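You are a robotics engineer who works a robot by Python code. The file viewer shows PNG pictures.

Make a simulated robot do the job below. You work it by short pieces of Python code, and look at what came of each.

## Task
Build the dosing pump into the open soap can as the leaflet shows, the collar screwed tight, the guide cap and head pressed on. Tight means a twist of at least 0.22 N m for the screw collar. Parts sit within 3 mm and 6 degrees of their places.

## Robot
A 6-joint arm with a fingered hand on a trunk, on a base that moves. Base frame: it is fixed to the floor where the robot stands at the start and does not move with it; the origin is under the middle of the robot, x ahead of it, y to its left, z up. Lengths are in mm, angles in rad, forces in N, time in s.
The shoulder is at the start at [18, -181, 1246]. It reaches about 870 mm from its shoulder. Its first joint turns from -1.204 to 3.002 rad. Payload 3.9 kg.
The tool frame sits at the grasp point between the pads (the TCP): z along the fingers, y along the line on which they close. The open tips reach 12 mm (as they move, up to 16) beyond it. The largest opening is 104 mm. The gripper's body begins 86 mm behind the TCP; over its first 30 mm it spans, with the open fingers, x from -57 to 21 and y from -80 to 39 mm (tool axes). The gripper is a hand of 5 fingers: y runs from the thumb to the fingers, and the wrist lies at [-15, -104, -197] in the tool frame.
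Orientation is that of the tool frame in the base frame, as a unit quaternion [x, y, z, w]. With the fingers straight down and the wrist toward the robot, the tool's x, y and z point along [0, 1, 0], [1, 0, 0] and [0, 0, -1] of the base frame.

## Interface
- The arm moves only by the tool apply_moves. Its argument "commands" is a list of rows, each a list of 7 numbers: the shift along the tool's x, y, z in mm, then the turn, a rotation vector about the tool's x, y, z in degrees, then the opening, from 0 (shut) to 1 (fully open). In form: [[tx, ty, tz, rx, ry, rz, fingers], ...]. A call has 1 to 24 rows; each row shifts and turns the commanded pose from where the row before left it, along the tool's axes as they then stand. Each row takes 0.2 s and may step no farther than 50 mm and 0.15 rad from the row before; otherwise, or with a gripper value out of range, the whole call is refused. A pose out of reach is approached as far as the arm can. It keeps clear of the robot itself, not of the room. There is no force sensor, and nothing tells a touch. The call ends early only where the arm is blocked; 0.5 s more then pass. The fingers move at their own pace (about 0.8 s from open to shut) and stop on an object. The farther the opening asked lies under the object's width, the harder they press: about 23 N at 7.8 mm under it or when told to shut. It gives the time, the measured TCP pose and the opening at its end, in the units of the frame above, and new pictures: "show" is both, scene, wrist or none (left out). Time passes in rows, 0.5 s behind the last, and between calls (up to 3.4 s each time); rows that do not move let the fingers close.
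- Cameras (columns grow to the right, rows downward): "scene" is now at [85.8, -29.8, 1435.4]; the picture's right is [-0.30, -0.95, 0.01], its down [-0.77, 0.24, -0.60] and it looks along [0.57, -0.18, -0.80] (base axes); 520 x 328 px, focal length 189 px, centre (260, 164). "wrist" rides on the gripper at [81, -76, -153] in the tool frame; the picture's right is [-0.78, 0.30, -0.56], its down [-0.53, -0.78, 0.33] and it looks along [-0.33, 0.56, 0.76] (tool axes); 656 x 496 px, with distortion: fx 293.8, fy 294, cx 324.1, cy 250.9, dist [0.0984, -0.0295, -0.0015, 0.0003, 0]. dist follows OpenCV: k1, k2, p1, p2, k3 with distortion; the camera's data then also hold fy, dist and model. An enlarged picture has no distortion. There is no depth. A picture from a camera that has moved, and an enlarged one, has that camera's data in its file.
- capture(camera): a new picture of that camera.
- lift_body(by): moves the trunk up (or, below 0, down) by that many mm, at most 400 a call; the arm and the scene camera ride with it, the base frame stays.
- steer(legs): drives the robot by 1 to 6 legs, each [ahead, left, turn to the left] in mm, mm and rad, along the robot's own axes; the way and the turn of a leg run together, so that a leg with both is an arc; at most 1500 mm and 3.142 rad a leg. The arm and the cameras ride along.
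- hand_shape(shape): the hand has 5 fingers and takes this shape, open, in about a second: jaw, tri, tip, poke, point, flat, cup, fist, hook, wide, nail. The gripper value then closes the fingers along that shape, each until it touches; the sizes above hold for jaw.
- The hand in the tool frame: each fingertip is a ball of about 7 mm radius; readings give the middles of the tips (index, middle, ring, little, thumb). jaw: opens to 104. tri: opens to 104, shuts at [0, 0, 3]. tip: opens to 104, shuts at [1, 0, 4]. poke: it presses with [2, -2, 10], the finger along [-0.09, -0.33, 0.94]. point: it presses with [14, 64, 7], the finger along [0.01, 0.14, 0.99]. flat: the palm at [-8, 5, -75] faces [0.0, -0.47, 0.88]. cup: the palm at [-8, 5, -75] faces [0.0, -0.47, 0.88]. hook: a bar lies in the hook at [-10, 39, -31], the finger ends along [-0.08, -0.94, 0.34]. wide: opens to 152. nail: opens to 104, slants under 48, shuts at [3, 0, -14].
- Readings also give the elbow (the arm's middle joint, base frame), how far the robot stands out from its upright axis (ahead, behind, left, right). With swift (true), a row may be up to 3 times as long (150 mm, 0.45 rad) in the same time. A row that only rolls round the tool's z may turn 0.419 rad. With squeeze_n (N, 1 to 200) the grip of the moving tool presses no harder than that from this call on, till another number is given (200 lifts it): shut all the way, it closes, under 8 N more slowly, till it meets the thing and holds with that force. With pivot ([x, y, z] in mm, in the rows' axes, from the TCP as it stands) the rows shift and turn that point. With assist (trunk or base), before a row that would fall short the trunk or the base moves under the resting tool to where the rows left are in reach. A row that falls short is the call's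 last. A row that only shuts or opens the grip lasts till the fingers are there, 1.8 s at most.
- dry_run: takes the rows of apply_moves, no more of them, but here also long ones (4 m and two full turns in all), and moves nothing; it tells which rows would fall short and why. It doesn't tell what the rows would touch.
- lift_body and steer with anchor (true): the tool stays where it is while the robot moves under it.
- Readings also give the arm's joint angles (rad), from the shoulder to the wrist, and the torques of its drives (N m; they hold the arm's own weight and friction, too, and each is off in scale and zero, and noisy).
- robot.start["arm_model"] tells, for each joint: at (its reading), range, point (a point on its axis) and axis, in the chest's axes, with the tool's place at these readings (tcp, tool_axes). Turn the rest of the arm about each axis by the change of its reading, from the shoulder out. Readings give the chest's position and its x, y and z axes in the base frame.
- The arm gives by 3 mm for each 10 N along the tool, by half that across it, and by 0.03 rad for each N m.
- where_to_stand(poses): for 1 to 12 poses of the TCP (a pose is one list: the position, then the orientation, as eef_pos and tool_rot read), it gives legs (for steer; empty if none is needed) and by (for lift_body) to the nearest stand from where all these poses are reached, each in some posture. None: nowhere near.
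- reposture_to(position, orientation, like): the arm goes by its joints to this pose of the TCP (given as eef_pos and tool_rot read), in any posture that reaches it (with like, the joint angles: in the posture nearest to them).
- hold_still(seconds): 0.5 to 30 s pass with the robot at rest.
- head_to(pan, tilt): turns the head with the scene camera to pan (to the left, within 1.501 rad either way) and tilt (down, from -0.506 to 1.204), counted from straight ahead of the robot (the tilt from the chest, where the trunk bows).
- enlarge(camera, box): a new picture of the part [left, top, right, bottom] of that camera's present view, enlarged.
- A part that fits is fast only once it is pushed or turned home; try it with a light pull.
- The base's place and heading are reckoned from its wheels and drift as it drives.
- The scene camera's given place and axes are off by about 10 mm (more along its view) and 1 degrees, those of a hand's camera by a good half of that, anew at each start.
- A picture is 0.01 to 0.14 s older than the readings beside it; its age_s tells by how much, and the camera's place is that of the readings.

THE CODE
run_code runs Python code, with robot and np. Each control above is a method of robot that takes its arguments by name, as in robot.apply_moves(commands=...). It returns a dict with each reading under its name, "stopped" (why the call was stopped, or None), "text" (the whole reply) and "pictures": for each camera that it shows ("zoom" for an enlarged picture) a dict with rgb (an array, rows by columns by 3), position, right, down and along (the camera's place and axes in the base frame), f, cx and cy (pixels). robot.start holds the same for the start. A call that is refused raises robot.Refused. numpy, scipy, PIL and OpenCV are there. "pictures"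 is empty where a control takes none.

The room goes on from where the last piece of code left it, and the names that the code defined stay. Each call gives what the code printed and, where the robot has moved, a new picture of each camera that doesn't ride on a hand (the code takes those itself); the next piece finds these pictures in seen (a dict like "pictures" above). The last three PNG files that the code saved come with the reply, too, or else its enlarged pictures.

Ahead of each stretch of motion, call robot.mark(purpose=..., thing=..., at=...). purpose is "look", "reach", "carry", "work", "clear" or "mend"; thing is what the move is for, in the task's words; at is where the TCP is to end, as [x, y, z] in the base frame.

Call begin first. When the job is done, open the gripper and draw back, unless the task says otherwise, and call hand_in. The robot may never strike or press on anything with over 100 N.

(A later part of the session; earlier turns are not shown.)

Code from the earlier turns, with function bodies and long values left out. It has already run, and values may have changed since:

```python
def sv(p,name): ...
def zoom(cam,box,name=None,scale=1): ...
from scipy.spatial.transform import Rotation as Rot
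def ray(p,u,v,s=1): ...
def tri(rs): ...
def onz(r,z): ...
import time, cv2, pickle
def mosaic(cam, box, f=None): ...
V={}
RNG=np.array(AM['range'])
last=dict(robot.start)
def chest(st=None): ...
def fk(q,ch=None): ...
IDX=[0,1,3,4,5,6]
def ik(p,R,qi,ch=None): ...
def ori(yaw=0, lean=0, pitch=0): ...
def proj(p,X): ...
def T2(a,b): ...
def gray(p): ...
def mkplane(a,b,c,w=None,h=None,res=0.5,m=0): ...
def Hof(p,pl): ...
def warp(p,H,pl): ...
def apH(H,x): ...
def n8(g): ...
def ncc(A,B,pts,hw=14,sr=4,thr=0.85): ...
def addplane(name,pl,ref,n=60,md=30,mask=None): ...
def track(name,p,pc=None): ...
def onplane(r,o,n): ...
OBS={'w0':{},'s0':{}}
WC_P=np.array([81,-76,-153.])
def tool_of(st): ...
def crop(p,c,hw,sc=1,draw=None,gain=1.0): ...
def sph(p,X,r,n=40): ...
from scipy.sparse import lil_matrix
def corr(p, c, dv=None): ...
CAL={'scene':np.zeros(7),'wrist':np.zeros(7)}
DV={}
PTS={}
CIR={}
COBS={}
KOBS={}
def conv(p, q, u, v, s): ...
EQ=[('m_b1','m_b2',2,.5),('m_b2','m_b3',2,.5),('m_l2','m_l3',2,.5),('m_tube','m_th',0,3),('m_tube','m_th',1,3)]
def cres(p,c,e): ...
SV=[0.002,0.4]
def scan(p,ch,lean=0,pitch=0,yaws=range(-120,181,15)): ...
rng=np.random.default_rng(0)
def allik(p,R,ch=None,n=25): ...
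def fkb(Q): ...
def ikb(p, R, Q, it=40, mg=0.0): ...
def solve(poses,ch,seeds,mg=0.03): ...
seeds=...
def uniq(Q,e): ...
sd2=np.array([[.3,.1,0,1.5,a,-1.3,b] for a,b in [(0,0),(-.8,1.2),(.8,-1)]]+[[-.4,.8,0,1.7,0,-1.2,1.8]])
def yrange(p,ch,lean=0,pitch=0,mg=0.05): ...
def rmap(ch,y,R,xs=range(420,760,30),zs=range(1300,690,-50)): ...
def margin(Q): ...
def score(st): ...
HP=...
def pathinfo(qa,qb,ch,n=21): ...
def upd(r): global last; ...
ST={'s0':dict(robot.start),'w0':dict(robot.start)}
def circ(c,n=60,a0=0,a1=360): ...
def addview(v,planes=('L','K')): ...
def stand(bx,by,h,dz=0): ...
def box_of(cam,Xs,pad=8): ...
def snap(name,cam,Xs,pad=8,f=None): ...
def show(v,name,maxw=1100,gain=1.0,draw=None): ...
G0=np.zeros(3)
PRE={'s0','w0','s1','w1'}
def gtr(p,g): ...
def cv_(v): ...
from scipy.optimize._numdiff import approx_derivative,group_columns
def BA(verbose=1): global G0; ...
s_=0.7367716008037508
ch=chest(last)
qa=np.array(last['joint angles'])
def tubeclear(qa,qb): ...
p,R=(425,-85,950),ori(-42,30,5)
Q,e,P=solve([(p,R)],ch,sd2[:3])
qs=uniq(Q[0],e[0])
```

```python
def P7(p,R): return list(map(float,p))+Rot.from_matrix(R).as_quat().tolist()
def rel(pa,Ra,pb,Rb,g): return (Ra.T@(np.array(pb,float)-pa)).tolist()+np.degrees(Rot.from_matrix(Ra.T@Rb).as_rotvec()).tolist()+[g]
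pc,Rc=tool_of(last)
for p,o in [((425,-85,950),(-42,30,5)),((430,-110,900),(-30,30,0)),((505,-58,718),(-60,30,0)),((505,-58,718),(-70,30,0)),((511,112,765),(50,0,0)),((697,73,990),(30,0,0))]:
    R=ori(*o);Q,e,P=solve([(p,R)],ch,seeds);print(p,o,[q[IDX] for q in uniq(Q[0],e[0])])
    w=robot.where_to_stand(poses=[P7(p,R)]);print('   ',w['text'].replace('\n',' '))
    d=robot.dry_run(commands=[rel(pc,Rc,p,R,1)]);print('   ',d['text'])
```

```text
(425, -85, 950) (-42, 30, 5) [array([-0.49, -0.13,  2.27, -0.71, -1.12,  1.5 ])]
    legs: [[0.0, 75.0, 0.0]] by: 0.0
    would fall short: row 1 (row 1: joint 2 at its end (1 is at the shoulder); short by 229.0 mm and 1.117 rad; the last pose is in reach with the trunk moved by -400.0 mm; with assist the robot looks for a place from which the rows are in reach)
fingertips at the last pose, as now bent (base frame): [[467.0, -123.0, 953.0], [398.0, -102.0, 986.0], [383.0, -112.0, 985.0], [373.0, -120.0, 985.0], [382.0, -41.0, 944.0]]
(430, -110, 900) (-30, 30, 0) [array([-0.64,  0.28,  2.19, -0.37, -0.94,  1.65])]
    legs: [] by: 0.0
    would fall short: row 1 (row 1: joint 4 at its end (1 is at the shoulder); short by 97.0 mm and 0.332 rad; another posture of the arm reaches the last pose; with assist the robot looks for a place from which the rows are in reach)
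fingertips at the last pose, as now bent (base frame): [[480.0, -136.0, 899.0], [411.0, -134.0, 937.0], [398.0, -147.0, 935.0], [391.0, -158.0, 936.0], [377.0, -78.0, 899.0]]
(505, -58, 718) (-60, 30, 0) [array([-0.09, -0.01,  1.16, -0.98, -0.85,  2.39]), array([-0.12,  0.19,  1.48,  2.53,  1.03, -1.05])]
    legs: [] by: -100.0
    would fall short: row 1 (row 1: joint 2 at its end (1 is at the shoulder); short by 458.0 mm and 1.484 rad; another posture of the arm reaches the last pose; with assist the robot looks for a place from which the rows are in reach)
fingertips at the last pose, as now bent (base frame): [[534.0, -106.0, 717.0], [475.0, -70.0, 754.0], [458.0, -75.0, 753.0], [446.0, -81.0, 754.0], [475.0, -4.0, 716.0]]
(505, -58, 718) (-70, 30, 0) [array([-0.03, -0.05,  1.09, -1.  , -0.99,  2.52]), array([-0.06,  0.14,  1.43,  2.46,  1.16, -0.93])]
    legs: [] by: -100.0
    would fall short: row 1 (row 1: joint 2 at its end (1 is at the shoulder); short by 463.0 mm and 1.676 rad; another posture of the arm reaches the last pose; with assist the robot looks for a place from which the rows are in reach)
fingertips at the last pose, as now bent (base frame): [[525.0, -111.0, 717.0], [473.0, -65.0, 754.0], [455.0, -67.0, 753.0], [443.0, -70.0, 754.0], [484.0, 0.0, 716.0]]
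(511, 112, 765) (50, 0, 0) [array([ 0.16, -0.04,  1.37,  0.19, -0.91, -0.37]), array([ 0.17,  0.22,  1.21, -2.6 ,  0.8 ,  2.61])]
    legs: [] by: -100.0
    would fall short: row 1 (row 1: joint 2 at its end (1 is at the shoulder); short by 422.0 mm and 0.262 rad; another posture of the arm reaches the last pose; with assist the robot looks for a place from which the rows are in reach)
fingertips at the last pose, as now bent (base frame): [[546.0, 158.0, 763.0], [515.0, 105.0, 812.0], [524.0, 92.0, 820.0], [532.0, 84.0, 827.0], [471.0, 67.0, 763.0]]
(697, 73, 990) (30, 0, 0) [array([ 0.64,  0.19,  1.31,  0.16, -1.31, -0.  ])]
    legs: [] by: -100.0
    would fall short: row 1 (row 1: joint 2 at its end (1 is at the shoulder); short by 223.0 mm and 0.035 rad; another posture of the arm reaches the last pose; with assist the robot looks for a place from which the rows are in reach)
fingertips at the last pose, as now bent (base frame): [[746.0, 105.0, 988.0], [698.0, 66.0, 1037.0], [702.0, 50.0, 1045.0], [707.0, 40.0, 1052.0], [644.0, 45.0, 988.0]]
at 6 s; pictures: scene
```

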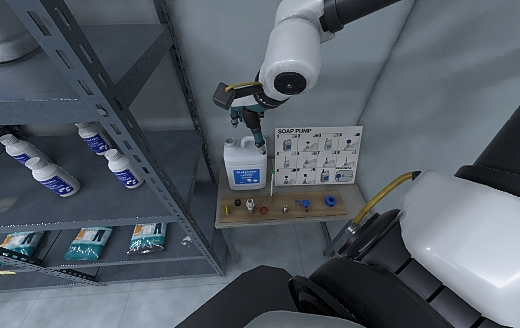

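```python
def reach(q):
    p,R,_=fk(np.array(q),ch);Q,e,P=solve([(p,R)],ch,seeds,0.0);n=len(uniq(Q[0],e[0]))
    t=robot.dry_run(commands=[rel(pc,Rc,p,R,1)])['text']
    return ('another posture' in t or 'fall short' not in t),n
t0=time.time()
for q1,q4 in [(-0.6,2.1),(-0.3,1.8),(0,1.4),(0,2.1),(0.3,1.6),(0.7,1.5)]:
    print(q1,q4,[(q2,)+reach([q1,q2,0,q4,0.12,-1.1,0.2]) for q2 in (-0.3,-0.2,-0.1,0,0.1,0.2)])
print(time.time()-t0)
```

```text
-0.6 2.1 [(-0.3, False, 2), (-0.2, False, 2), (-0.1, False, 2), (0, True, 2), (0.1, True, 2), (0.2, True, 2)]
-0.3 1.8 [(-0.3, True, 2), (-0.2, True, 2), (-0.1, True, 2), (0, True, 2), (0.1, True, 2), (0.2, True, 2)]
0 1.4 [(-0.3, False, 1), (-0.2, False, 1), (-0.1, False, 1), (0, False, 1), (0.1, True, 1), (0.2, True, 1)]
0 2.1 [(-0.3, True, 2), (-0.2, True, 2), (-0.1, True, 2), (0, True, 2), (0.1, True, 2), (0.2, True, 3)]
0.3 1.6 [(-0.3, True, 2), (-0.2, False, 2), (-0.1, True, 2), (0, True, 2), (0.1, True, 2), (0.2, True, 2)]
0.7 1.5 [(-0.3, True, 1), (-0.2, True, 1), (-0.1, True, 1), (0, True, 1), (0.1, True, 1), (0.2, True, 1)]
10.879739999771118
at 6 s; pictures: scene
```

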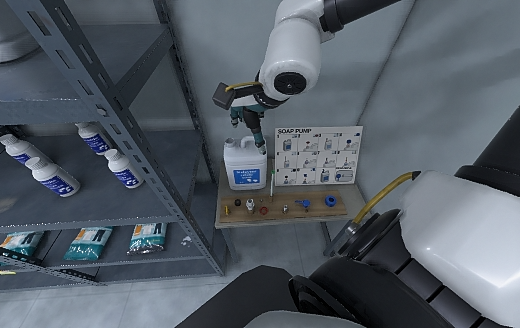

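```python
def reach1(q1,q2,q4):
    for q5 in (0,-.15,.15,-.3,.3,-.45):
        for q7 in (0,-.2,.2,-.4,.4):
            q=np.array([q1,q2,0,q4,q5,-1.1,q7]);p,R,_=fk(q,ch);Q,e,P=solve([(p,R)],ch,seeds,-0.06)
            if len(uniq(Q[0],e[0]))==1:
                t=robot.dry_run(commands=[rel(pc,Rc,p,R,1)])['text']
                return int('another posture' in t or 'fall short' not in t)
    return '?'
q2s=(-0.2,-0.1,-0.05,0,0.05,0.1,0.15,0.2);print(q2s)
for q1,q4 in [(-0.6,2.1),(-0.35,1.8),(-0.15,1.2),(0,1.4),(0,2.1),(0.15,1.3),(0.3,1.6),(0.45,1.6)]:
    print(q1,q4,[reach1(q1,q2,q4) for q2 in q2s])
```

```text
(-0.2, -0.1, -0.05, 0, 0.05, 0.1, 0.15, 0.2)
-0.6 2.1 [0, 0, 0, 1, 1, 1, 1, 1]
-0.35 1.8 [0, 0, 0, 0, 1, 1, 1, 1]
-0.15 1.2 [0, 0, 0, 0, 1, 1, 1, 1]
0 1.4 [0, 0, 0, 0, 1, 1, 1, 1]
0 2.1 [0, 0, 0, '?', '?', '?', '?', '?']
0.15 1.3 [0, 1, 1, 1, 1, 1, 1, 1]
0.3 1.6 [0, 1, 1, 1, 1, 1, 1, 1]
0.45 1.6 [0, 1, 1, 1, 1, 1, 1, 1]
at 6 s; pictures: scene
```

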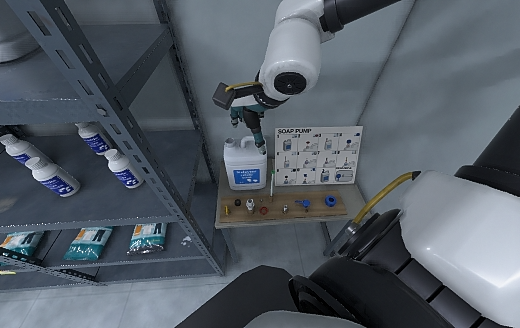

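```python
def cv0(v): return corr(V[v],CAL[V[v]['cam']],DV.get(v))
p1,R1=tool_of(ST['w1'])
for n,a,b in [('iPIP',(805,133),(901,533)),('iDIP',(795,172),(851,563)),('mPIP',(852,160),(921,622)),('mDIP',(887,203),(896,729)),('tIP',(923,339),(718,1005)),('tnail',(953,400),(685,1099)),('itip',(805,190),(853,580)),('ttip',(942,388),(692,1066)),('tMCP',(951,247),(868,945))]:
    x,e=tri([ray(cv0('s1'),*a),ray(cv0('w1'),b[0]*1.5,b[1]*1.5)]);print(n,R1.T@(x-p1),np.round(e,1))
V['hs']=mosaic('scene',[200,0,340,160]);show('hs','z1.png',gain=1.4)
```

```text
iPIP [ 18.35  37.16 -43.02] [0.9 0.9]
iDIP [ 16.11  41.96 -21.38] [0.9 0.9]
mPIP [  2.72  26.67 -35.59] [0.3 0.3]
mDIP [  0.28   1.93 -33.47] [0. 0.]
tIP [ 11.01 -53.99 -19.42] [0.1 0.1]
tnail [  0.02 -67.15   1.64] [0.2 0.2]
itip [ 1.67 57.15  1.14] [0.3 0.3]
ttip [  1.88 -62.02   0.03] [0. 0.]
tMCP [  4.97 -42.95 -49.44] [1.4 1.4]
hs scale 1
at 6 s; pictures: z1.png
```

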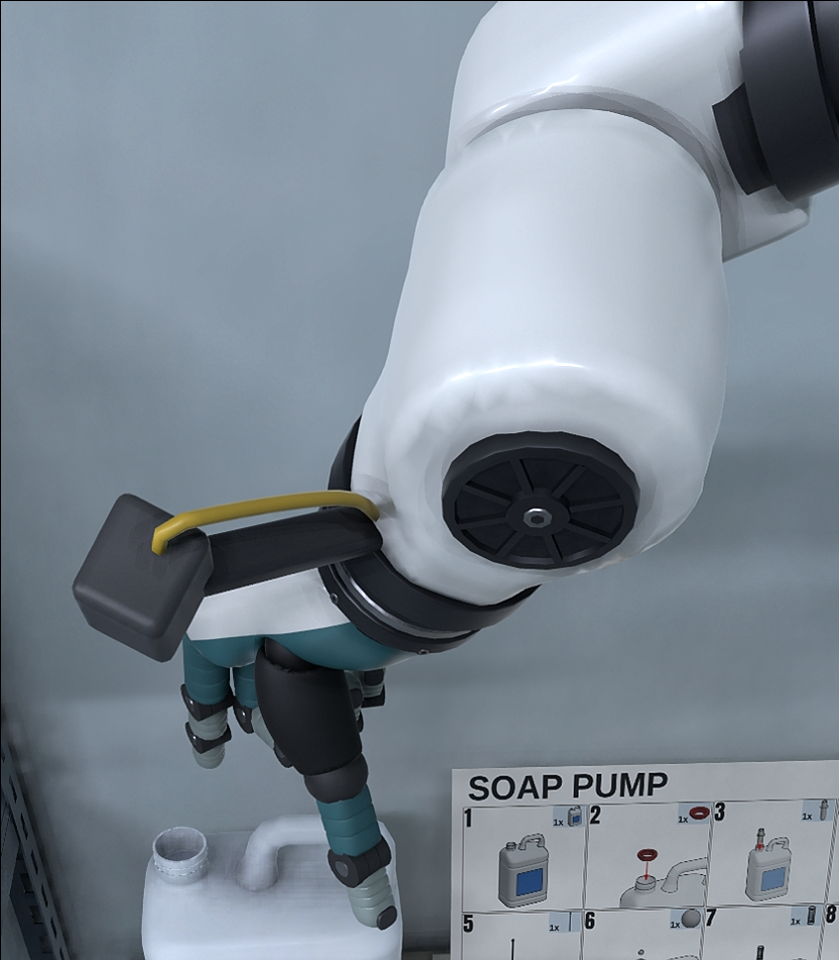

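```python
def handpts(gap,shape='tip'):
    h=gap/2+7;k=np.clip((59-h)/52,0,1)
    caps=[]
    def chain(ps,rs):
        for (a,b,ra,rb) in zip(ps[:-1],ps[1:],rs[:-1],rs[1:]):
            for s in np.linspace(0,1,6): caps.append(np.r_[np.array(a)*(1-s)+np.array(b)*s,ra*(1-s)+rb*s])
    dip=43-k*20;pip=38-k*6
    xi=1 if shape=='tip' else 8
    chain([(xi,h,3),(xi+3,dip,-21+3*k),(9,pip,-43+4*k),(10,22,-82)],[7.5,10.5,11,13])
    chain([(0,-h,3),(0,-54+k*30,-19+3*k),(0,-43+k*10,-50+4*k),(-3,-42,-75),(-8,-45,-100)],[7.5,11.5,13,18,22])
    if shape=='tip': chain([(-9,-3,-47),(-9,2,-33),(-8,27,-36),(-9,24,-82)],[7.5,10.5,11,13])
    else: chain([(-8.5,h,3),(-9,dip,-21+3*k),(-9,pip,-43+4*k),(-9,24,-82)],[7.5,10.5,11,13])
    chain([(-25,-7,-55),(-26,-1,-38),(-27,23,-40),(-28,22,-82)],[7.5,10.5,11,13])
    chain([(-37,-8,-61),(-42,-3,-47),(-45,16,-52),(-45,15,-88)],[7.5,10,10.5,13])
    for x in (4,-18,-40): chain([(x,20,-88),(x,-45,-120)],[17,20])
    chain([(-15,-55,-135),(-15,-104,-197)],[42,48]);chain([(81,-76,-160),(20,-80,-170)],[30,15])
    return np.array(caps)
def cyl(X,c):
    # c: x,y,r,ztop
    dr=np.hypot(X[:,0]-c[0],X[:,1]-c[1])-c[2];dz=X[:,2]-c[3]
    return np.where((dr>0)&(dz>0),np.hypot(dr,dz),np.maximum(dr,dz))
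OB={'tube':[(560.5,-98.4,5,935),(560,-98.4,9,941)],'th':[(561.5,-98.3,12,759)],'hous':[(510.6,1.3,13,806),(510.6,1.3,19.5,778)],'ball':[(562,-51.6,6,723)],'spring':[(500.9,-158.7,9,757),(500.9,-158.7,15,722)],'cap':[(556,63,17.5,727)],'pist':[(512,111.7,9,771)],'head':[(521,-260,18,744)],'collar':[(531,-382,25,740)],'post':[(491,-258,6,726)]}
def clear(p,R,gap,shape='tip',skip=(),extra=()):
    C=handpts(gap,shape);X=C[:,:3]@R.T+p;out={}
    for k,cs in OB.items():
        if k not in skip: out[k]=min((cyl(X,c)-C[:,3]).min() for c in cs)
    d=np.maximum(np.abs(X[:,:2]-[697.7,10])-[45,72],0);dr=np.linalg.norm(d,axis=1)-20;dz=X[:,2]-962
    out['can']=(np.where((dr>0)&(dz>0),np.hypot(dr,dz),np.maximum(dr,dz))-C[:,3]).min()
    hd=np.vstack([np.linspace(a,b,8) for a,b in zip(HANDLE[:-1],HANDLE[1:])])
    out['handle']=(np.linalg.norm(X[:,None]-hd[None],axis=2).min(1)-C[:,3]-11).min()
    out['rack']=(215-X[:,1]-C[:,3]).min()
    for k in skip: out.pop(k,None)
    k=min(out,key=out.get);return out[k],k
HANDLE=np.array([[698,12,962],[698,10,995],[698,-5,1008],[698,-60,1008],[698,-75,990],[698,-75,960]],float)
def margin(Q):
    lo=np.tile(RNG[:,0],Q.shape[:-1]+(1,));hi=RNG[:,1].copy();lo[...,3]=0.45;hi[5]=-0.15;hi[1]=1.5
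    lo[...,1]=np.interp(Q[...,0],[0.03,0.17,0.5,0.7],[0.04,-0.1,-0.12,-0.3])
    return np.minimum(Q-lo,hi-Q)[...,IDX].min(-1)
def best(poses,ch):
    Q,e,P=solve(poses,ch,sd2[[0,1,3]],0.0);m=np.where(e<0.5,margin(Q),-1-e/300);i=m.argmax(1)
    return m.max(1),Q[np.arange(len(Q)),i]
pg=np.array([505.5,-58.4,718.5]);leans=(-15,0,15,25,35,45);print(leans)
for y in range(-80,81,10):
    m,Q=best([(pg,ori(y,l)) for l in leans],ch)
    print('%4d'%y,' | '.join('%5.1f %-6s %5.2f'%(*clear(pg,ori(y,l),48),mm) for l,mm in zip(leans,m)))
```

```text
(-15, 0, 15, 25, 35, 45)
 -80 -18.8 hous   -0.00 |  -9.6 hous    0.08 |  -2.8 hous    0.02 |  -0.7 hous   -0.07 |   1.3 hous   -0.11 |   2.2 hous   -1.06
 -70 -19.4 hous    0.11 |  -4.1 hous    0.08 |   3.0 hous   -0.03 |   5.4 hous   -0.09 |   6.1 hous   -0.08 |   5.8 hous   -0.06
 -60 -15.7 hous    0.09 |   2.2 hous    0.07 |   9.4 hous   -0.07 |  10.7 hous   -0.06 |  10.3 hous   -0.04 |   9.9 hous   -0.01
 -50  -8.5 hous    0.08 |   9.1 hous    0.02 |  14.1 th     -0.04 |  15.6 hous   -0.02 |  15.1 hous    0.01 |  14.8 hous    0.05
 -40  -0.6 hous    0.07 |  11.0 th     -0.02 |  11.6 th     -0.01 |  13.8 th      0.02 |  16.2 th      0.06 |  16.3 spring -1.02
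 -30  -0.5 hous    0.06 |  14.1 th     -0.03 |  11.0 th      0.02 |  10.8 th      0.06 |   3.8 spring  0.11 |   0.2 spring -1.23
 -20   0.5 hous    0.00 |  15.2 ball   -0.00 |  12.6 th      0.06 |   9.1 spring  0.11 |  -4.2 spring  0.08 | -14.7 spring -1.09
 -10   0.7 hous   -0.04 |  12.1 ball    0.02 |  13.3 ball    0.10 |   8.9 spring  0.15 |  -4.7 spring  0.12 | -17.6 spring  0.02
   0   1.1 hous   -0.03 |   8.5 tube    0.06 |   8.5 tube    0.15 |   8.3 tube    0.21 |   0.5 spring  0.20 | -13.9 spring  0.16
  10   0.4 hous   -0.00 |   2.2 tube    0.09 |   2.1 tube    0.20 |   1.1 tube    0.28 |   0.5 tube    0.31 |  -9.9 spring  0.34
  20  -3.4 hous    0.02 |  -2.1 tube    0.13 |  -7.7 tube    0.26 |  -8.3 tube    0.34 |  -8.3 tube    0.42 |  -9.3 th      0.47
  30  -7.5 hous    0.06 |  -3.0 tube    0.18 | -18.8 tube    0.31 | -16.5 tube    0.39 | -18.1 tube    0.45 | -18.4 tube    0.40
  40  -9.2 hous    0.10 |  -1.3 tube    0.23 | -20.8 tube    0.36 | -19.7 tube    0.42 | -22.0 tube    0.53 | -20.1 th     -1.01
  50  -9.7 hous    0.15 |  -1.3 hous    0.28 | -21.5 tube    0.39 | -17.5 tube    0.51 | -23.6 tube    0.30 | -22.2 tube   -1.06
  60 -10.1 hous    0.20 |  -5.0 hous    0.32 | -24.4 tube    0.45 | -18.8 tube    0.48 | -21.7 tube   -1.04 | -25.3 tube   -1.14
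  70  -7.1 hous    0.26 |  -6.5 hous    0.35 | -26.3 tube    0.54 | -24.5 tube    0.26 | -21.1 tube   -1.11 | -19.7 tube   -1.17
  80  -2.7 hous    0.31 |  -7.7 tube    0.39 | -23.5 tube    0.48 | -24.2 tube   -1.03 | -26.0 tube   -1.12 | -15.1 tube   -1.22
at 6 s; pictures: none, as the robot has not moved
```

```python
PLAN=[('gask',(505.5,-58.4,718.5),[-10],15),('gask+',(490,-62,800),[-10],15),('gask++',(480,-70,900),[-10,0,10],15),('gup',(580,-20,1020),[-10,0,20,40],15),('gn',(698,73,995),[0,20,40],15),('nk-30',(698,73,985),[-30],0),('nk90',(698,73,985),[90],0),
('hous',(511,1,800),[20,40,60],0),('hup',(590,40,1090),[20,40,60],0),('hn',(698,73,1110),[20,40,60],0),
('col',(531,-382,730),[-60,-40,-20,0],0),('cup',(590,-100,1000),[-20,0,20,40],0),('cn',(698,73,1060),[70],0),
('tube',(560,-98,1000),[-40,-20,0,20],30),('tup',(605,30,1240),[-40,-20,0,20],30),('tn',(698,73,1265),[-40,-20,0,20],30),
('ball',(562,-52,717),[0,20,40],0),('spring',(501,-159,750),[0,20,40],0),('pist',(512,112,765),[30,50,70,80],0),('pist+',(520,100,900),[30,50,70,80],0),('cap',(556,63,720),[10,30,50,70],0),('head',(521,-260,738),[-20],0),('hd2',(698,73,1110),[80],0)]
poses=[(p,ori(y,l)) for n,p,ys,l in PLAN for y in ys];own=[(n,y) for n,p,ys,l in PLAN for y in ys]
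for dh in (0,4,8):
    Rz=Rot.from_euler('z',dh,degrees=True).as_matrix();c2=(Rz@ch[0],Rz@ch[1])
    m,Q=best(poses,c2)
    print(dh,' '.join(f"{n}:"+','.join('%.2f'%x for o,x in zip(own,m) if o[0]==n) for n,_,_,_ in PLAN))
for p,o in [((440,-100,930),(0,15,0)),((440,-100,900),(-5,15,0)),((440,-110,930),(-10,15,10)),((430,-110,940),(0,15,10)),((450,-90,950),(0,15,10))]:
    m,Q=best([(p,ori(*o))],ch)
    print(p,o,m,Q[0],np.round(pathinfo(qa,Q[0],ch)),round(tubeclear(qa,Q[0])))
```

```text
0 gask:0.10 gask+:0.14 gask++:0.24,0.36,0.38 gup:0.40,0.46,0.48,0.57 gn:0.36,0.49,0.63 nk-30:0.29 nk90:0.25 hous:0.03,0.14,0.25 hup:0.20,0.23,0.26 hn:0.41,0.40,0.37 col:0.55,0.60,0.34,0.14 cup:0.30,0.46,0.47,0.51 cn:0.43 tube:0.35,0.33,-1.02,-0.37 tup:0.02,-1.01,0.11,0.29 tn:0.22,0.22,0.25,0.27 ball:0.14,0.19,0.30 spring:0.31,0.41,0.48 pist:-0.06,0.05,0.15,0.18 pist+:-0.04,0.10,0.21,0.25 cap:0.07,0.13,0.21,0.28 head:0.46 hd2:0.29
4 gask:0.16 gask+:0.21 gask++:0.36,0.36,0.36 gup:0.41,0.40,0.42,0.52 gn:0.40,0.53,0.67 nk-30:0.37 nk90:0.42 hous:0.10,0.22,0.33 hup:0.19,0.27,0.35 hn:0.38,0.39,0.37 col:0.61,0.59,0.29,0.05 cup:0.29,0.44,0.39,-1.06 cn:0.43 tube:0.30,-1.11,-1.17,-1.13 tup:-1.06,-1.05,0.22,0.46 tn:0.17,0.18,0.23,0.28 ball:0.15,0.23,0.31 spring:0.37,0.44,0.39 pist:-0.04,0.07,0.21,0.25 pist+:-0.00,0.14,0.30,0.35 cap:0.12,0.17,0.27,0.34 head:0.51 hd2:0.29
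8 gask:0.21 gask+:0.28 gask++:0.34,0.34,0.36 gup:0.35,0.34,-1.01,-1.03 gn:0.50,0.61,0.71 nk-30:0.42 nk90:0.47 hous:0.18,0.30,0.42 hup:0.20,0.37,0.48 hn:0.36,0.40,0.39 col:0.66,0.56,0.25,-0.07 cup:0.31,0.23,-1.20,-1.22 cn:0.46 tube:0.25,-1.20,-1.30,-1.21 tup:-1.14,-0.46,0.27,-1.02 tn:0.11,0.15,0.25,0.32 ball:0.21,0.28,0.38 spring:0.43,0.38,0.29 pist:-0.03,0.08,0.22,0.30 pist+:0.04,0.18,0.34,0.42 cap:0.12,0.17,0.28,0.40 head:0.57 hd2:0.30
(440, -100, 930) (0, 15, 0) [0.2] [-0.6   0.62  0.    2.31  0.05 -1.07  1.17] [ 149.  156.  629.    0. -418.  904.] 44
(440, -100, 900) (-5, 15, 0) [0.29] [-0.54  0.44  0.    2.23 -0.04 -1.07  1.1 ] [ 157.  150.  642.    0. -415.  874.] 30
(440, -110, 930) (-10, 15, 10) [0.24] [-0.59  0.31  0.    2.27 -0.35 -1.03  1.21] [ 140.  151.  615.    0. -415.  903.] 34
(430, -110, 940) (0, 15, 10) [0.19] [-0.71  0.52  0.    2.32 -0.25 -0.93  1.26] [ 132.  153.  594.    0. -420.  913.] 55
(450, -90, 950) (0, 15, 10) [0.19] [-0.57  0.43  0.    2.32 -0.18 -1.03  1.1 ] [ 147.  155.  617.    0. -415.  923.] 50
at 6 s; pictures: none, as the robot has not moved
```

```python
p,R=(430,-100,940),ori(-5,15,10)
m,Q=best([(p,R)],ch);print(m,Q,np.round(pathinfo(qa,Q[0],ch)),round(tubeclear(qa,Q[0])))
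robot.mark(purpose='reach',thing='gasket',at=[505,-58,718])
try:
    r=upd(robot.reposture_to(position=list(map(float,p)),orientation=Rot.from_matrix(R).as_quat().tolist(),like=Q[0].tolist()));print(r['text'])
    r=robot.capture(camera='wrist');sv(r['pictures']['wrist'],'z1.png')
except robot.Refused as ex: print('refused',ex)
```

```text
[0.19] [[-0.62  0.32  0.    2.33 -0.3  -1.02  1.12]] [ 140.  154.  603.    0. -415.  913.] 53
refused it found no way there; nothing moved
at 6 s; pictures: scene
```

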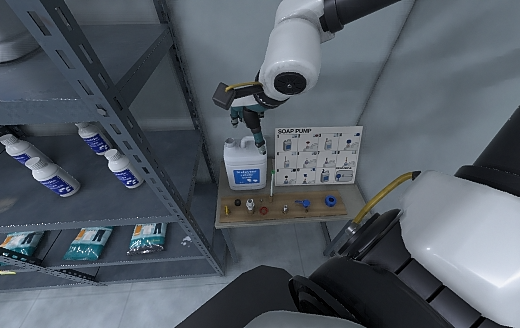

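```python
print(robot.dry_run(commands=[rel(pc,Rc,p,R,1)])['text'])
print(robot.where_to_stand(poses=[P7(p,R)])['text'])
qb=Q[0]
for s in np.linspace(0,1,11):
    q=qa+(qb-qa)*s;pp,RR,PP=fk(q,ch)
    t=robot.dry_run(commands=[rel(pc,Rc,pp,RR,1)])['text'].split('\n')[0]
    print(q[IDX],pp.round(),round(np.linalg.norm(pp-(pc+(np.array(p)-pc)*s))),'z',RR[:,2],'cam',(pp+RR@WC_P).round(),'ok' if 'fall short' not in t else ('other' if 'another posture' in t else t))
```

```text
would fall short: row 1 (row 1: joint 3 at its end (1 is at the shoulder); short by 179.0 mm and 0.454 rad; another posture of the arm reaches the last pose; with assist the robot looks for a place from which the rows are in reach)
fingertips at the last pose, as now bent (base frame): [[486.0, -104.0, 948.0], [416.0, -118.0, 982.0], [409.0, -135.0, 985.0], [406.0, -147.0, 989.0], [371.0, -90.0, 928.0]]
legs: []
by: 0.0
[-0.02  2.37  2.24 -1.47  0.58 -2.23] [ 441.   -8. 1228.] 5 z [-0. -0. -1.] cam [ 333.   19. 1381.] ok
[-0.08  2.17  2.25 -1.35  0.42 -1.9 ] [ 408.   56. 1229.] 88 z [-0.29  0.48 -0.83] cam [ 364.   23. 1410.] ok
[-0.14  1.96  2.26 -1.23  0.26 -1.56] [ 398.   99. 1259.] 161 z [-0.38  0.84 -0.39] cam [ 413.   -3. 1418.] ok
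[-0.2   1.76  2.27 -1.12  0.1  -1.23] [ 418.  112. 1295.] 216 z [-0.19  0.97  0.12] cam [ 462.  -47. 1387.] ok
[-0.26  1.55  2.28 -1.   -0.06 -0.89] [ 460.   96. 1314.] 247 z [0.19 0.86 0.48] cam [ 488.  -91. 1319.] other
[-0.32  1.35  2.29 -0.88 -0.22 -0.55] [ 509.   57. 1301.] 254 z [0.63 0.56 0.53] cam [ 479. -117. 1233.] other
[-0.38  1.14  2.29 -0.77 -0.38 -0.22] [ 545.    7. 1253.] 237 z [0.93 0.22 0.28] cam [ 440. -117. 1158.] other
[-0.44  0.93  2.3  -0.65 -0.54  0.12] [ 557.  -40. 1179.] 198 z [ 0.99 -0.03 -0.15] cam [ 390.  -96. 1110.] other
[-0.5   0.73  2.31 -0.53 -0.7   0.45] [ 538.  -76. 1094.] 143 z [ 0.8  -0.1  -0.59] cam [ 350.  -68. 1094.] other
[-0.56  0.52  2.32 -0.41 -0.86  0.79] [ 494.  -96. 1011.] 75 z [ 0.49  0.01 -0.87] cam [ 332.  -48. 1095.] other
[-0.62  0.32  2.33 -0.3  -1.02  1.12] [ 430. -100.  940.] 0 z [ 0.2   0.24 -0.95] cam [ 333.  -49. 1094.] other
at 6 s; pictures: scene
```

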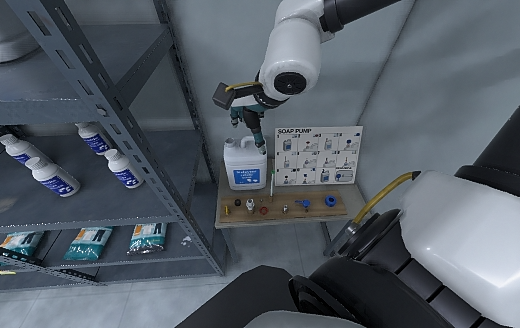

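```python
def jdet(Q):
    pp,RR,P,A=fkb(Q);J=np.concatenate([np.cross(A,pp[:,None]-P)/300,A],2).transpose(0,2,1)[:,:,IDX]
    return np.linalg.det(J),np.linalg.svd(J,compute_uv=False)[:,-1]
def dev2(qa,QB,n=13):
    s=np.linspace(0,1,n)[None,:,None];Q=qa+s*(QB[:,None]-qa)
    pp,RR,P,A=fkb(Q.reshape(-1,7));Rch,pch=ch
    pp=(pp@Rch.T+pch).reshape(len(QB),n,3);RR=(Rch@RR).reshape(len(QB),n,3,3)
    H=np.einsum('mnij,kj->mnki',RR,HP)+pp[:,:,None]
    return np.linalg.norm(pp-(pp[:,:1]+s*(pp[:,-1:]-pp[:,:1])),axis=2).max(1),H[...,1].max((1,2)),H[...,0].max((1,2)),np.degrees(np.arccos(-RR[...,2,2])).max(1),pp[:,-1],RR[:,-1]
N=60000
QB=rng.uniform([-1.0,0.2,0,1.6,-1.5,-1.3,-1.5],[0.5,1.2,0,2.35,1.5,-0.35,2.0],(N,7))
pp,RR,_,_=fkb(QB);pp=pp@ch[0].T+ch[1];RR=ch[0]@RR
ok=(pp[:,0]<540)&(pp[:,0]>380)&(pp[:,2]>880)&(pp[:,1]<30)&(RR[:,2,2]<-0.6)&((pp[:,0]<460)|(pp[:,2]>1010))
QB=QB[ok];d,ym,xm,tl,pe,Re=dev2(qa,QB);dt,sm=jdet(QB);print(jdet(qb[None]),jdet(qa[None]))
for i in np.argsort(d)[:25]: print(round(d[i]),round(ym[i]),round(xm[i]),round(tl[i]),QB[i][IDX],pe[i].round(),'z',Re[i][:,2],'yaw',round(np.degrees(np.arctan2(Re[i][1,1],Re[i][0,1]))),round(dt[i],2),round(sm[i],2))
```

```text
code39:9: RuntimeWarning: invalid value encountered in arccos
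  return np.linalg.norm(pp-(pp[:,:1]+s*(pp[:,-1:]-pp[:,:1])),axis=2).max(1),H[...,1].max((1,2)),H[...,0].max((1,2)),np.degrees(np.arccos(-RR[...,2,2])).max(1),pp[:,-1],RR[:,-1]
(array([-0.27]), array([0.21])) (array([-0.21]), array([0.2]))
Traceback (most recent call last):
  File "code39", line 15, in <module>
    for i in np.argsort(d)[:25]: print(round(d[i]),round(ym[i]),round(xm[i]),round(tl[i]),QB[i][IDX],pe[i].round(),'z',Re[i][:,2],'yaw',round(np.degrees(np.arctan2(Re[i][1,1],Re[i][0,1]))),round(dt[i],2),round(sm[i],2))
                                                                             ~~~~~^^^^^^^
ValueError: cannot convert float NaN to integer
at 6 s; pictures: none, as the robot has not moved
```

```python
tl=np.nan_to_num(tl)
def lst(idx):
    for i in idx: print(round(d[i]),round(ym[i]),round(xm[i]),round(tl[i]),QB[i][IDX],pe[i].round(),'z',Re[i][:,2],'yaw',round(np.degrees(np.arctan2(Re[i][1,1],Re[i][0,1]))),round(dt[i],2),round(sm[i],2))
o=np.argsort(d);lst(o[:12]);print();lst([i for i in o if dt[i]<-0.12][:20])
```

```text
111 133 534 0 [-0.91  1.12  2.3  -1.21 -0.37  1.33] [ 400.  -17. 1039.] z [ 0.67  0.27 -0.69] yaw 85 -0.02 0.02
113 144 549 0 [-0.7   1.11  2.21 -1.09 -0.39  1.97] [ 465.    1. 1078.] z [ 0.48  0.48 -0.73] yaw 47 -0.02 0.02
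116 145 534 0 [-0.87  0.98  2.34 -1.22 -0.51  1.82] [ 411.  -13. 1074.] z [ 0.56  0.42 -0.71] yaw 48 -0.04 0.04
118 133 534 0 [-0.87  0.81  2.22 -1.47 -0.47  1.89] [ 413.  -38. 1033.] z [ 0.65  0.33 -0.69] yaw 49 -0.13 0.12
118 121 534 0 [-0.97  0.99  2.24 -1.34 -0.4   1.45] [ 393.  -50. 1002.] z [ 0.67  0.19 -0.72] yaw 76 -0.06 0.06
119 147 534 0 [-0.78  0.74  2.32 -1.05 -0.38  1.83] [ 422.   -8. 1072.] z [ 0.47  0.54 -0.7 ] yaw 25 -0.02 0.02
120 136 534 0 [-0.9   1.16  2.26 -1.33 -0.56  1.61] [ 432.  -29. 1056.] z [ 0.73  0.26 -0.64] yaw 76 -0.06 0.06
120 138 534 0 [-0.92  0.83  2.32 -1.09 -0.38  1.66] [ 391.  -29. 1028.] z [ 0.46  0.38 -0.8 ] yaw 44 -0.02 0.02
123 131 580 0 [-0.66  1.12  2.08 -1.27 -0.39  1.87] [ 509.  -27. 1060.] z [ 0.67  0.31 -0.68] yaw 64 -0.06 0.06
124 133 568 0 [-0.68  1.04  2.11 -1.16 -0.36  1.85] [ 489.  -26. 1046.] z [ 0.57  0.36 -0.74] yaw 53 -0.05 0.04
124 140 534 0 [-0.84  1.08  2.22 -1.28 -0.57  1.91] [ 452.  -33. 1058.] z [ 0.64  0.34 -0.69] yaw 53 -0.07 0.07
129 141 553 0 [-0.74  0.96  2.19 -1.21 -0.51  1.94] [ 473.  -32. 1063.] z [ 0.61  0.38 -0.69] yaw 39 -0.08 0.08

118 133 534 0 [-0.87  0.81  2.22 -1.47 -0.47  1.89] [ 413.  -38. 1033.] z [ 0.65  0.33 -0.69] yaw 49 -0.13 0.12
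140 138 534 0 [-0.96  0.86  2.29 -1.38 -0.71  1.82] [ 421.  -73. 1052.] z [ 0.71  0.21 -0.67] yaw 41 -0.14 0.12
142 103 554 0 [-0.9   1.03  2.   -1.49 -0.43  1.71] [ 451. -100.  955.] z [ 0.7   0.08 -0.71] yaw 70 -0.15 0.14
143 147 566 0 [-0.64  0.63  2.2  -1.14 -0.54  1.96] [ 486.  -40. 1075.] z [ 0.65  0.45 -0.62] yaw 3 -0.13 0.11
151 143 572 0 [-0.55  0.23  2.1  -1.01 -0.38  1.85] [ 475.  -17. 1016.] z [ 0.56  0.56 -0.62] yaw -14 -0.13 0.08
151 141 558 0 [-0.63  0.44  2.14 -1.22 -0.48  1.66] [ 477.  -50. 1034.] z [ 0.7   0.26 -0.67] yaw 16 -0.17 0.12
154 126 543 0 [-0.81  0.49  2.08 -1.24 -0.43  1.77] [424. -84. 950.] z [ 0.53  0.23 -0.81] yaw 19 -0.17 0.11
155 141 539 0 [-0.86  0.86  2.24 -1.18 -0.72  1.82] [ 460.  -85. 1043.] z [ 0.67  0.21 -0.71] yaw 27 -0.13 0.1
156 118 534 0 [-0.89  0.55  2.11 -1.21 -0.38  1.36] [ 402. -101.  936.] z [ 0.58  0.04 -0.81] yaw 46 -0.13 0.09
157 114 548 0 [-0.91  0.84  2.05 -1.47 -0.61  1.65] [ 448. -122.  971.] z [ 0.75 -0.02 -0.66] yaw 56 -0.25 0.19
157 144 534 0 [-0.86  0.23  2.33 -1.36 -0.56  1.3 ] [ 404.  -94. 1042.] z [ 0.74 -0.04 -0.68] yaw 27 -0.16 0.13
157 111 560 0 [-0.75  0.56  1.98 -1.48 -0.39  1.43] [451. -93. 944.] z [ 0.75 -0.04 -0.67] yaw 56 -0.24 0.13
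157 142 593 0 [-0.67  0.85  2.14 -1.04 -0.62  1.91] [ 514.  -68. 1055.] z [ 0.64  0.33 -0.7 ] yaw 16 -0.13 0.1
158 136 540 0 [-0.94  1.    2.2  -1.21 -0.79  1.88] [ 460. -103. 1025.] z [ 0.67  0.14 -0.73] yaw 34 -0.13 0.1
158 142 592 0 [-0.56  0.61  2.12 -1.1  -0.53  1.69] [ 517.  -54. 1057.] z [ 0.7   0.29 -0.65] yaw 17 -0.16 0.12
159 137 542 0 [-0.66  0.28  2.13 -1.29 -0.45  1.25] [ 457.  -63. 1005.] z [ 0.74  0.01 -0.67] yaw 35 -0.19 0.12
159 126 546 0 [-0.81  0.54  2.08 -1.2  -0.46  1.72] [434. -94. 952.] z [ 0.55  0.19 -0.81] yaw 22 -0.18 0.12
160 145 538 0 [-0.63  0.24  2.2  -1.28 -0.51  1.25] [ 464.  -63. 1041.] z [ 0.77  0.01 -0.63] yaw 28 -0.19 0.13
161 133 534 0 [-0.93  0.69  2.2  -1.45 -0.77  1.69] [ 433. -121. 1024.] z [ 0.78 -0.02 -0.63] yaw 38 -0.26 0.2
161 131 534 0 [-0.97  0.63  2.2  -1.16 -0.6   1.74] [ 404. -117.  968.] z [ 0.52  0.14 -0.84] yaw 20 -0.16 0.12
at 6 s; pictures: none, as the robot has not moved
```

```python
qv=np.array([-0.80,0.50,0,2.08,-1.2,-0.46,1.72]);p,R,_=fk(qv,ch);print(p,dev2(qa,qv[None])[:3],tubeclear(qa,qv))
robot.mark(purpose='reach',thing='gasket',at=[505,-58,718])
try:
    r=upd(robot.reposture_to(position=list(map(float,p)),orientation=Rot.from_matrix(R).as_quat().tolist(),like=qv.tolist()));print(r['text'])
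    r=robot.capture(camera='wrist');sv(r['pictures']['wrist'],'z1.png')
except robot.Refused as ex: print('refused',ex)
```

```text
[432.28 -91.04 951.76] (array([159.66]), array([126.85]), array([546.32])) 68.78635081969753
refused it found no way there; nothing moved
at 6 s; pictures: scene
```

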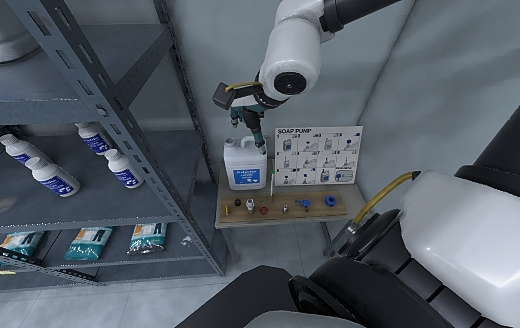

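```python
def rows_q(qa,qb,n):
    ps=[fk(qa+(qb-qa)*s,ch)[:2] for s in np.linspace(0,1,n+1)]
    return [rel(a[0],a[1],b[0],b[1],1) for a,b in zip(ps[:-1],ps[1:])]
d_=robot.dry_run(commands=rows_q(qa,qv,24));print(d_['text']);print(d_.keys())
print(jdet(qa+np.linspace(0,1,13)[:,None]*(qv-qa))[0])
# J7 alone, from the present posture
for t in (-1,0,1,2):
    q=qa.copy();q[6]=t;print(t,robot.dry_run(commands=rows_q(qa,q,24))['text'].split('\n')[0])
print(robot.dry_run(commands=[rel(pc,Rc,p,R,1)])['text'].split('\n')[0])
```

```text
would fall short: row 20, 21, 22 (row 20: the arm can't take that pose from this posture; short by 13.0 mm and 0.122 rad; another posture of the arm reaches the last pose; with assist the robot looks for a place from which the rows are in reach)
fingertips at the last pose, as now bent (base frame): [[481.0, -74.0, 983.0], [411.0, -109.0, 988.0], [408.0, -127.0, 992.0], [407.0, -139.0, 997.0], [391.0, -106.0, 915.0]]
dict_keys(['stopped', 'text', 'would fall short', 'fingertips at the last pose, as now bent (base frame)', 'pictures'])
[-0.21 -0.17 -0.12 -0.08 -0.04 -0.01  0.01  0.01  0.   -0.02 -0.06 -0.12 -0.18]
-1 every row is in reach
0 every row is in reach
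1 every row is in reach
2 every row is in reach
would fall short: row 1 (row 1: joint 2, 3 at its end (1 is at the shoulder); short by 216.0 mm and 0.489 rad; another posture of the arm reaches the last pose; with assist the robot looks for a place from which the rows are in reach)
at 6 s; pictures: scene
```

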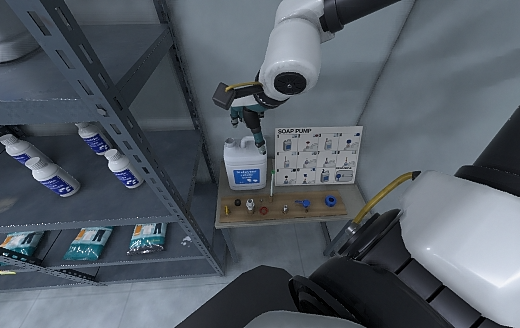

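```python
from scipy.optimize import minimize
from scipy.special import comb
def bez(C,n):
    m=len(C)-1;s=np.linspace(0,1,n)[:,None];k=np.arange(m+1)[None]
    return (comb(m,k)*s**k*(1-s)**(m-k))@C
pe_,Re_=np.array([470,-70,860.]),ori(-10,15)
m,Qe=best([(pe_,Re_)],ch);qe=Qe[0];print(m,qe,jdet(Qe))
# map of the determinant over (q2,q6) for the best q4,q5
g2=np.linspace(2.4,0.3,15);g6=np.linspace(-1.2,1.2,13)
for q5 in (-2.2,-1.57,-1.0,0,1.0,1.57):
  print('q5',q5)
  for a in g2[::2]:
    Q=np.array([[0,a,0,2.0,q5,b,0] for b in g6]);print('%.2f'%a,jdet(Q)[0])
```

```text
[0.18] [-0.36  0.22  0.    2.02 -0.16 -1.06  1.01] (array([-0.63]), array([0.38]))
q5 -2.2
2.40 [ 0.49  0.46  0.41  0.35  0.27  0.18  0.09 -0.01 -0.11 -0.21 -0.29 -0.37 -0.43]
2.10 [ 0.28  0.27  0.24  0.2   0.16  0.11  0.06 -0.   -0.06 -0.11 -0.16 -0.21 -0.24]
1.80 [ 0.05  0.05  0.05  0.04  0.04  0.03  0.02  0.01  0.   -0.01 -0.02 -0.03 -0.03]
1.50 [-0.19 -0.17 -0.15 -0.12 -0.09 -0.06 -0.02  0.02  0.06  0.1   0.13  0.16  0.18]
1.20 [-0.41 -0.38 -0.34 -0.28 -0.21 -0.13 -0.05  0.03  0.11  0.19  0.26  0.32  0.37]
0.90 [-0.59 -0.55 -0.49 -0.41 -0.31 -0.2  -0.08  0.04  0.16  0.27  0.38  0.46  0.53]
0.60 [-0.73 -0.68 -0.6  -0.5  -0.39 -0.25 -0.11  0.04  0.19  0.33  0.45  0.56  0.65]
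0.30 [-0.79 -0.74 -0.66 -0.55 -0.42 -0.28 -0.12  0.04  0.2   0.35  0.49  0.61  0.7 ]
q5 -1.57
2.40 [ 0.54  0.49  0.42  0.33  0.23  0.12 -0.   -0.12 -0.23 -0.33 -0.42 -0.49 -0.54]
2.10 [ 0.37  0.33  0.28  0.22  0.15  0.08 -0.   -0.08 -0.15 -0.22 -0.28 -0.33 -0.37]
1.80 [ 0.17  0.15  0.13  0.1   0.07  0.04 -0.   -0.04 -0.07 -0.1  -0.13 -0.15 -0.17]
1.50 [-0.05 -0.05 -0.04 -0.03 -0.02 -0.01  0.    0.01  0.02  0.03  0.04  0.05  0.05]
1.20 [-0.27 -0.24 -0.2  -0.16 -0.11 -0.06  0.    0.06  0.11  0.16  0.2   0.24  0.27]
0.90 [-0.46 -0.41 -0.35 -0.28 -0.19 -0.1   0.    0.1   0.19  0.28  0.35  0.41  0.45]
0.60 [-0.6  -0.55 -0.47 -0.37 -0.25 -0.13  0.    0.13  0.25  0.37  0.47  0.55  0.6 ]
0.30 [-0.7  -0.63 -0.54 -0.42 -0.29 -0.15  0.    0.15  0.29  0.42  0.54  0.63  0.7 ]
q5 -1.0
2.40 [ 0.59  0.52  0.42  0.3   0.18  0.04 -0.09 -0.22 -0.35 -0.46 -0.55 -0.62 -0.66]
2.10 [ 0.45  0.4   0.32  0.24  0.14  0.04 -0.07 -0.17 -0.26 -0.34 -0.41 -0.47 -0.5 ]
1.80 [ 0.27  0.24  0.2   0.15  0.09  0.03 -0.03 -0.09 -0.15 -0.2  -0.24 -0.28 -0.3 ]
1.50 [ 0.07  0.06  0.05  0.04  0.03  0.02  0.   -0.01 -0.03 -0.04 -0.05 -0.06 -0.07]
1.20 [-0.14 -0.12 -0.1  -0.06 -0.03  0.    0.04  0.07  0.1   0.12  0.15  0.16  0.17]
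0.90 [-0.34 -0.29 -0.23 -0.17 -0.09 -0.01  0.07  0.14  0.22  0.28  0.33  0.37  0.39]
0.60 [-0.51 -0.44 -0.35 -0.25 -0.14 -0.02  0.09  0.21  0.31  0.41  0.48  0.54  0.58]
0.30 [-0.63 -0.55 -0.44 -0.32 -0.18 -0.03  0.11  0.25  0.38  0.5   0.59  0.67  0.71]
q5 0
2.40 [ 0.72  0.65  0.55  0.43  0.29  0.14 -0.02 -0.17 -0.32 -0.46 -0.57 -0.67 -0.74]
2.10 [ 0.58  0.52  0.44  0.34  0.23  0.11 -0.02 -0.15 -0.26 -0.37 -0.47 -0.54 -0.6 ]
1.80 [ 0.39  0.34  0.29  0.22  0.14  0.06 -0.02 -0.11 -0.19 -0.26 -0.32 -0.37 -0.4 ]
1.50 [ 0.16  0.14  0.11  0.08  0.05  0.01 -0.02 -0.06 -0.09 -0.12 -0.14 -0.16 -0.17]
1.20 [-0.09 -0.08 -0.08 -0.07 -0.05 -0.04 -0.02 -0.    0.01  0.03  0.05  0.06  0.07]
0.90 [-0.32 -0.29 -0.26 -0.21 -0.15 -0.09 -0.02  0.05  0.11  0.18  0.23  0.27  0.31]
0.60 [-0.53 -0.48 -0.41 -0.33 -0.23 -0.12 -0.01  0.1   0.21  0.31  0.39  0.47  0.52]
0.30 [-0.69 -0.62 -0.53 -0.42 -0.29 -0.15 -0.01  0.14  0.28  0.41  0.52  0.62  0.68]
q5 1.0
2.40 [ 0.73  0.67  0.59  0.49  0.37  0.23  0.08 -0.07 -0.21 -0.35 -0.48 -0.58 -0.67]
2.10 [ 0.54  0.5   0.44  0.36  0.27  0.16  0.05 -0.06 -0.17 -0.27 -0.37 -0.44 -0.5 ]
1.80 [ 0.31  0.29  0.25  0.2   0.15  0.09  0.02 -0.05 -0.11 -0.17 -0.22 -0.27 -0.3 ]
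1.50 [ 0.06  0.05  0.04  0.02  0.01 -0.   -0.02 -0.03 -0.04 -0.05 -0.06 -0.06 -0.07]
1.20 [-0.21 -0.2  -0.18 -0.16 -0.12 -0.09 -0.05 -0.01  0.03  0.07  0.11  0.14  0.17]
0.90 [-0.45 -0.43 -0.38 -0.32 -0.25 -0.17 -0.08  0.01  0.1   0.19  0.27  0.34  0.4 ]
0.60 [-0.66 -0.61 -0.55 -0.46 -0.35 -0.23 -0.1   0.03  0.17  0.29  0.41  0.5   0.58]
0.30 [-0.8  -0.75 -0.67 -0.56 -0.42 -0.27 -0.11  0.05  0.21  0.37  0.51  0.62  0.72]
q5 1.57
2.40 [ 0.62  0.56  0.48  0.38  0.26  0.13  0.   -0.13 -0.26 -0.38 -0.48 -0.56 -0.62]
2.10 [ 0.43  0.38  0.33  0.26  0.18  0.09  0.   -0.09 -0.18 -0.26 -0.33 -0.38 -0.43]
1.80 [ 0.19  0.17  0.15  0.12  0.08  0.04  0.   -0.04 -0.08 -0.12 -0.15 -0.17 -0.19]
1.50 [-0.06 -0.05 -0.05 -0.04 -0.02 -0.01 -0.    0.01  0.02  0.04  0.05  0.05  0.06]
1.20 [-0.3  -0.28 -0.23 -0.18 -0.13 -0.07 -0.    0.06  0.13  0.18  0.23  0.27  0.3 ]
0.90 [-0.52 -0.47 -0.4  -0.32 -0.22 -0.11 -0.    0.11  0.22  0.32  0.4   0.47  0.52]
0.60 [-0.69 -0.63 -0.53 -0.42 -0.29 -0.15 -0.    0.15  0.29  0.42  0.53  0.63  0.69]
0.30 [-0.8  -0.73 -0.62 -0.49 -0.34 -0.17 -0.    0.17  0.34  0.49  0.62  0.73  0.8 ]
at 6 s; pictures: none, as the robot has not moved
```

```python
robot.mark(purpose='reach',thing='gasket',at=[505,-58,718])
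for s in (0.92,0.85,0.78,0.7,0.6,0.5):
    q=qa+(qv-qa)*s;p,R,_=fk(q,ch);print(s,q,p,dev2(qa,q[None])[:3])
    try:
        r=upd(robot.reposture_to(position=list(map(float,p)),orientation=Rot.from_matrix(R).as_quat().tolist(),like=q.tolist()));print(r['text'])
        r=robot.capture(camera='wrist');sv(r['pictures']['wrist'],'z1.png');break
    except robot.Refused as ex: print('refused',ex)
```

```text
0.92 [-0.74  0.65  0.    2.09 -1.22 -0.38  1.4 ] [460.76 -68.35 986.92] (array([147.96]), array([126.34]), array([548.86]))
refused it found no way there; nothing moved
0.85 [-0.68  0.78  0.    2.1  -1.24 -0.3   1.13] [ 481.71  -48.1  1021.5 ] (array([136.53]), array([126.71]), array([548.36]))
time_s: 11.3
eef_pos: [480.9, -51.6, 1020.6]
tool_rot: [0.203, 0.858, 0.161, 0.443]
finger_gap: 104.1
shape: tip
fingertips: [[1.1, 58.5, 1.5], [-8.7, -2.8, -47.0], [-25.0, -7.2, -55.0], [-36.4, -8.1, -61.4], [0.1, -59.7, 2.8]]
joint angles: [-0.693, 0.785, 0.0, 2.107, -1.271, -0.314, 1.154]
joint torques: [1.5, 8.47, -0.08, 7.71, 0.07, -0.54, -0.14]
elbow: [132.8, -411.3, 1145.3]
trunk travel left (down, up): [-445.0, 12.0]
robot x, y, heading: [2.4, 0.8, 0.572]
stands out: [421.0, 315.0, 290.0, 497.0]
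chest position: [-18.3, -19.0, 1342.2]
chest axes: [[0.8407, 0.5414, 0.0003], [-0.5414, 0.8407, 0.0032], [0.0015, -0.0029, 1.0]]
head pan, tilt: [-0.661, 0.85]
at 11 s; pictures: scene, z1.png
```

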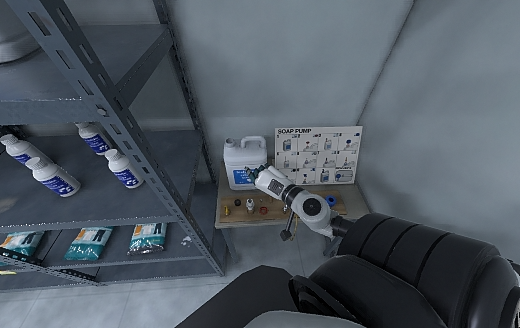

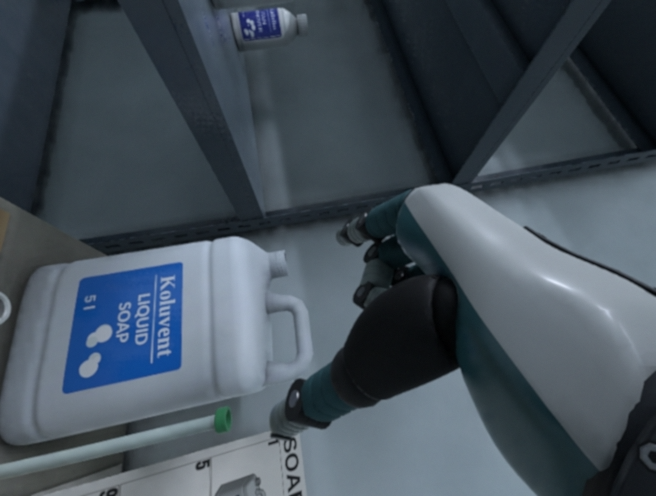

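```python
CMD=[p.copy(),R.copy()]
V['w3']=mosaic('wrist',[20,220,330,490]);ST['w3']=last
show('w3','z1.png',1400)
addview('w3',('K',))
```

```text
w3 scale 0.7909604519774012
w3 K 25
at 11 s; pictures: z1.png
```

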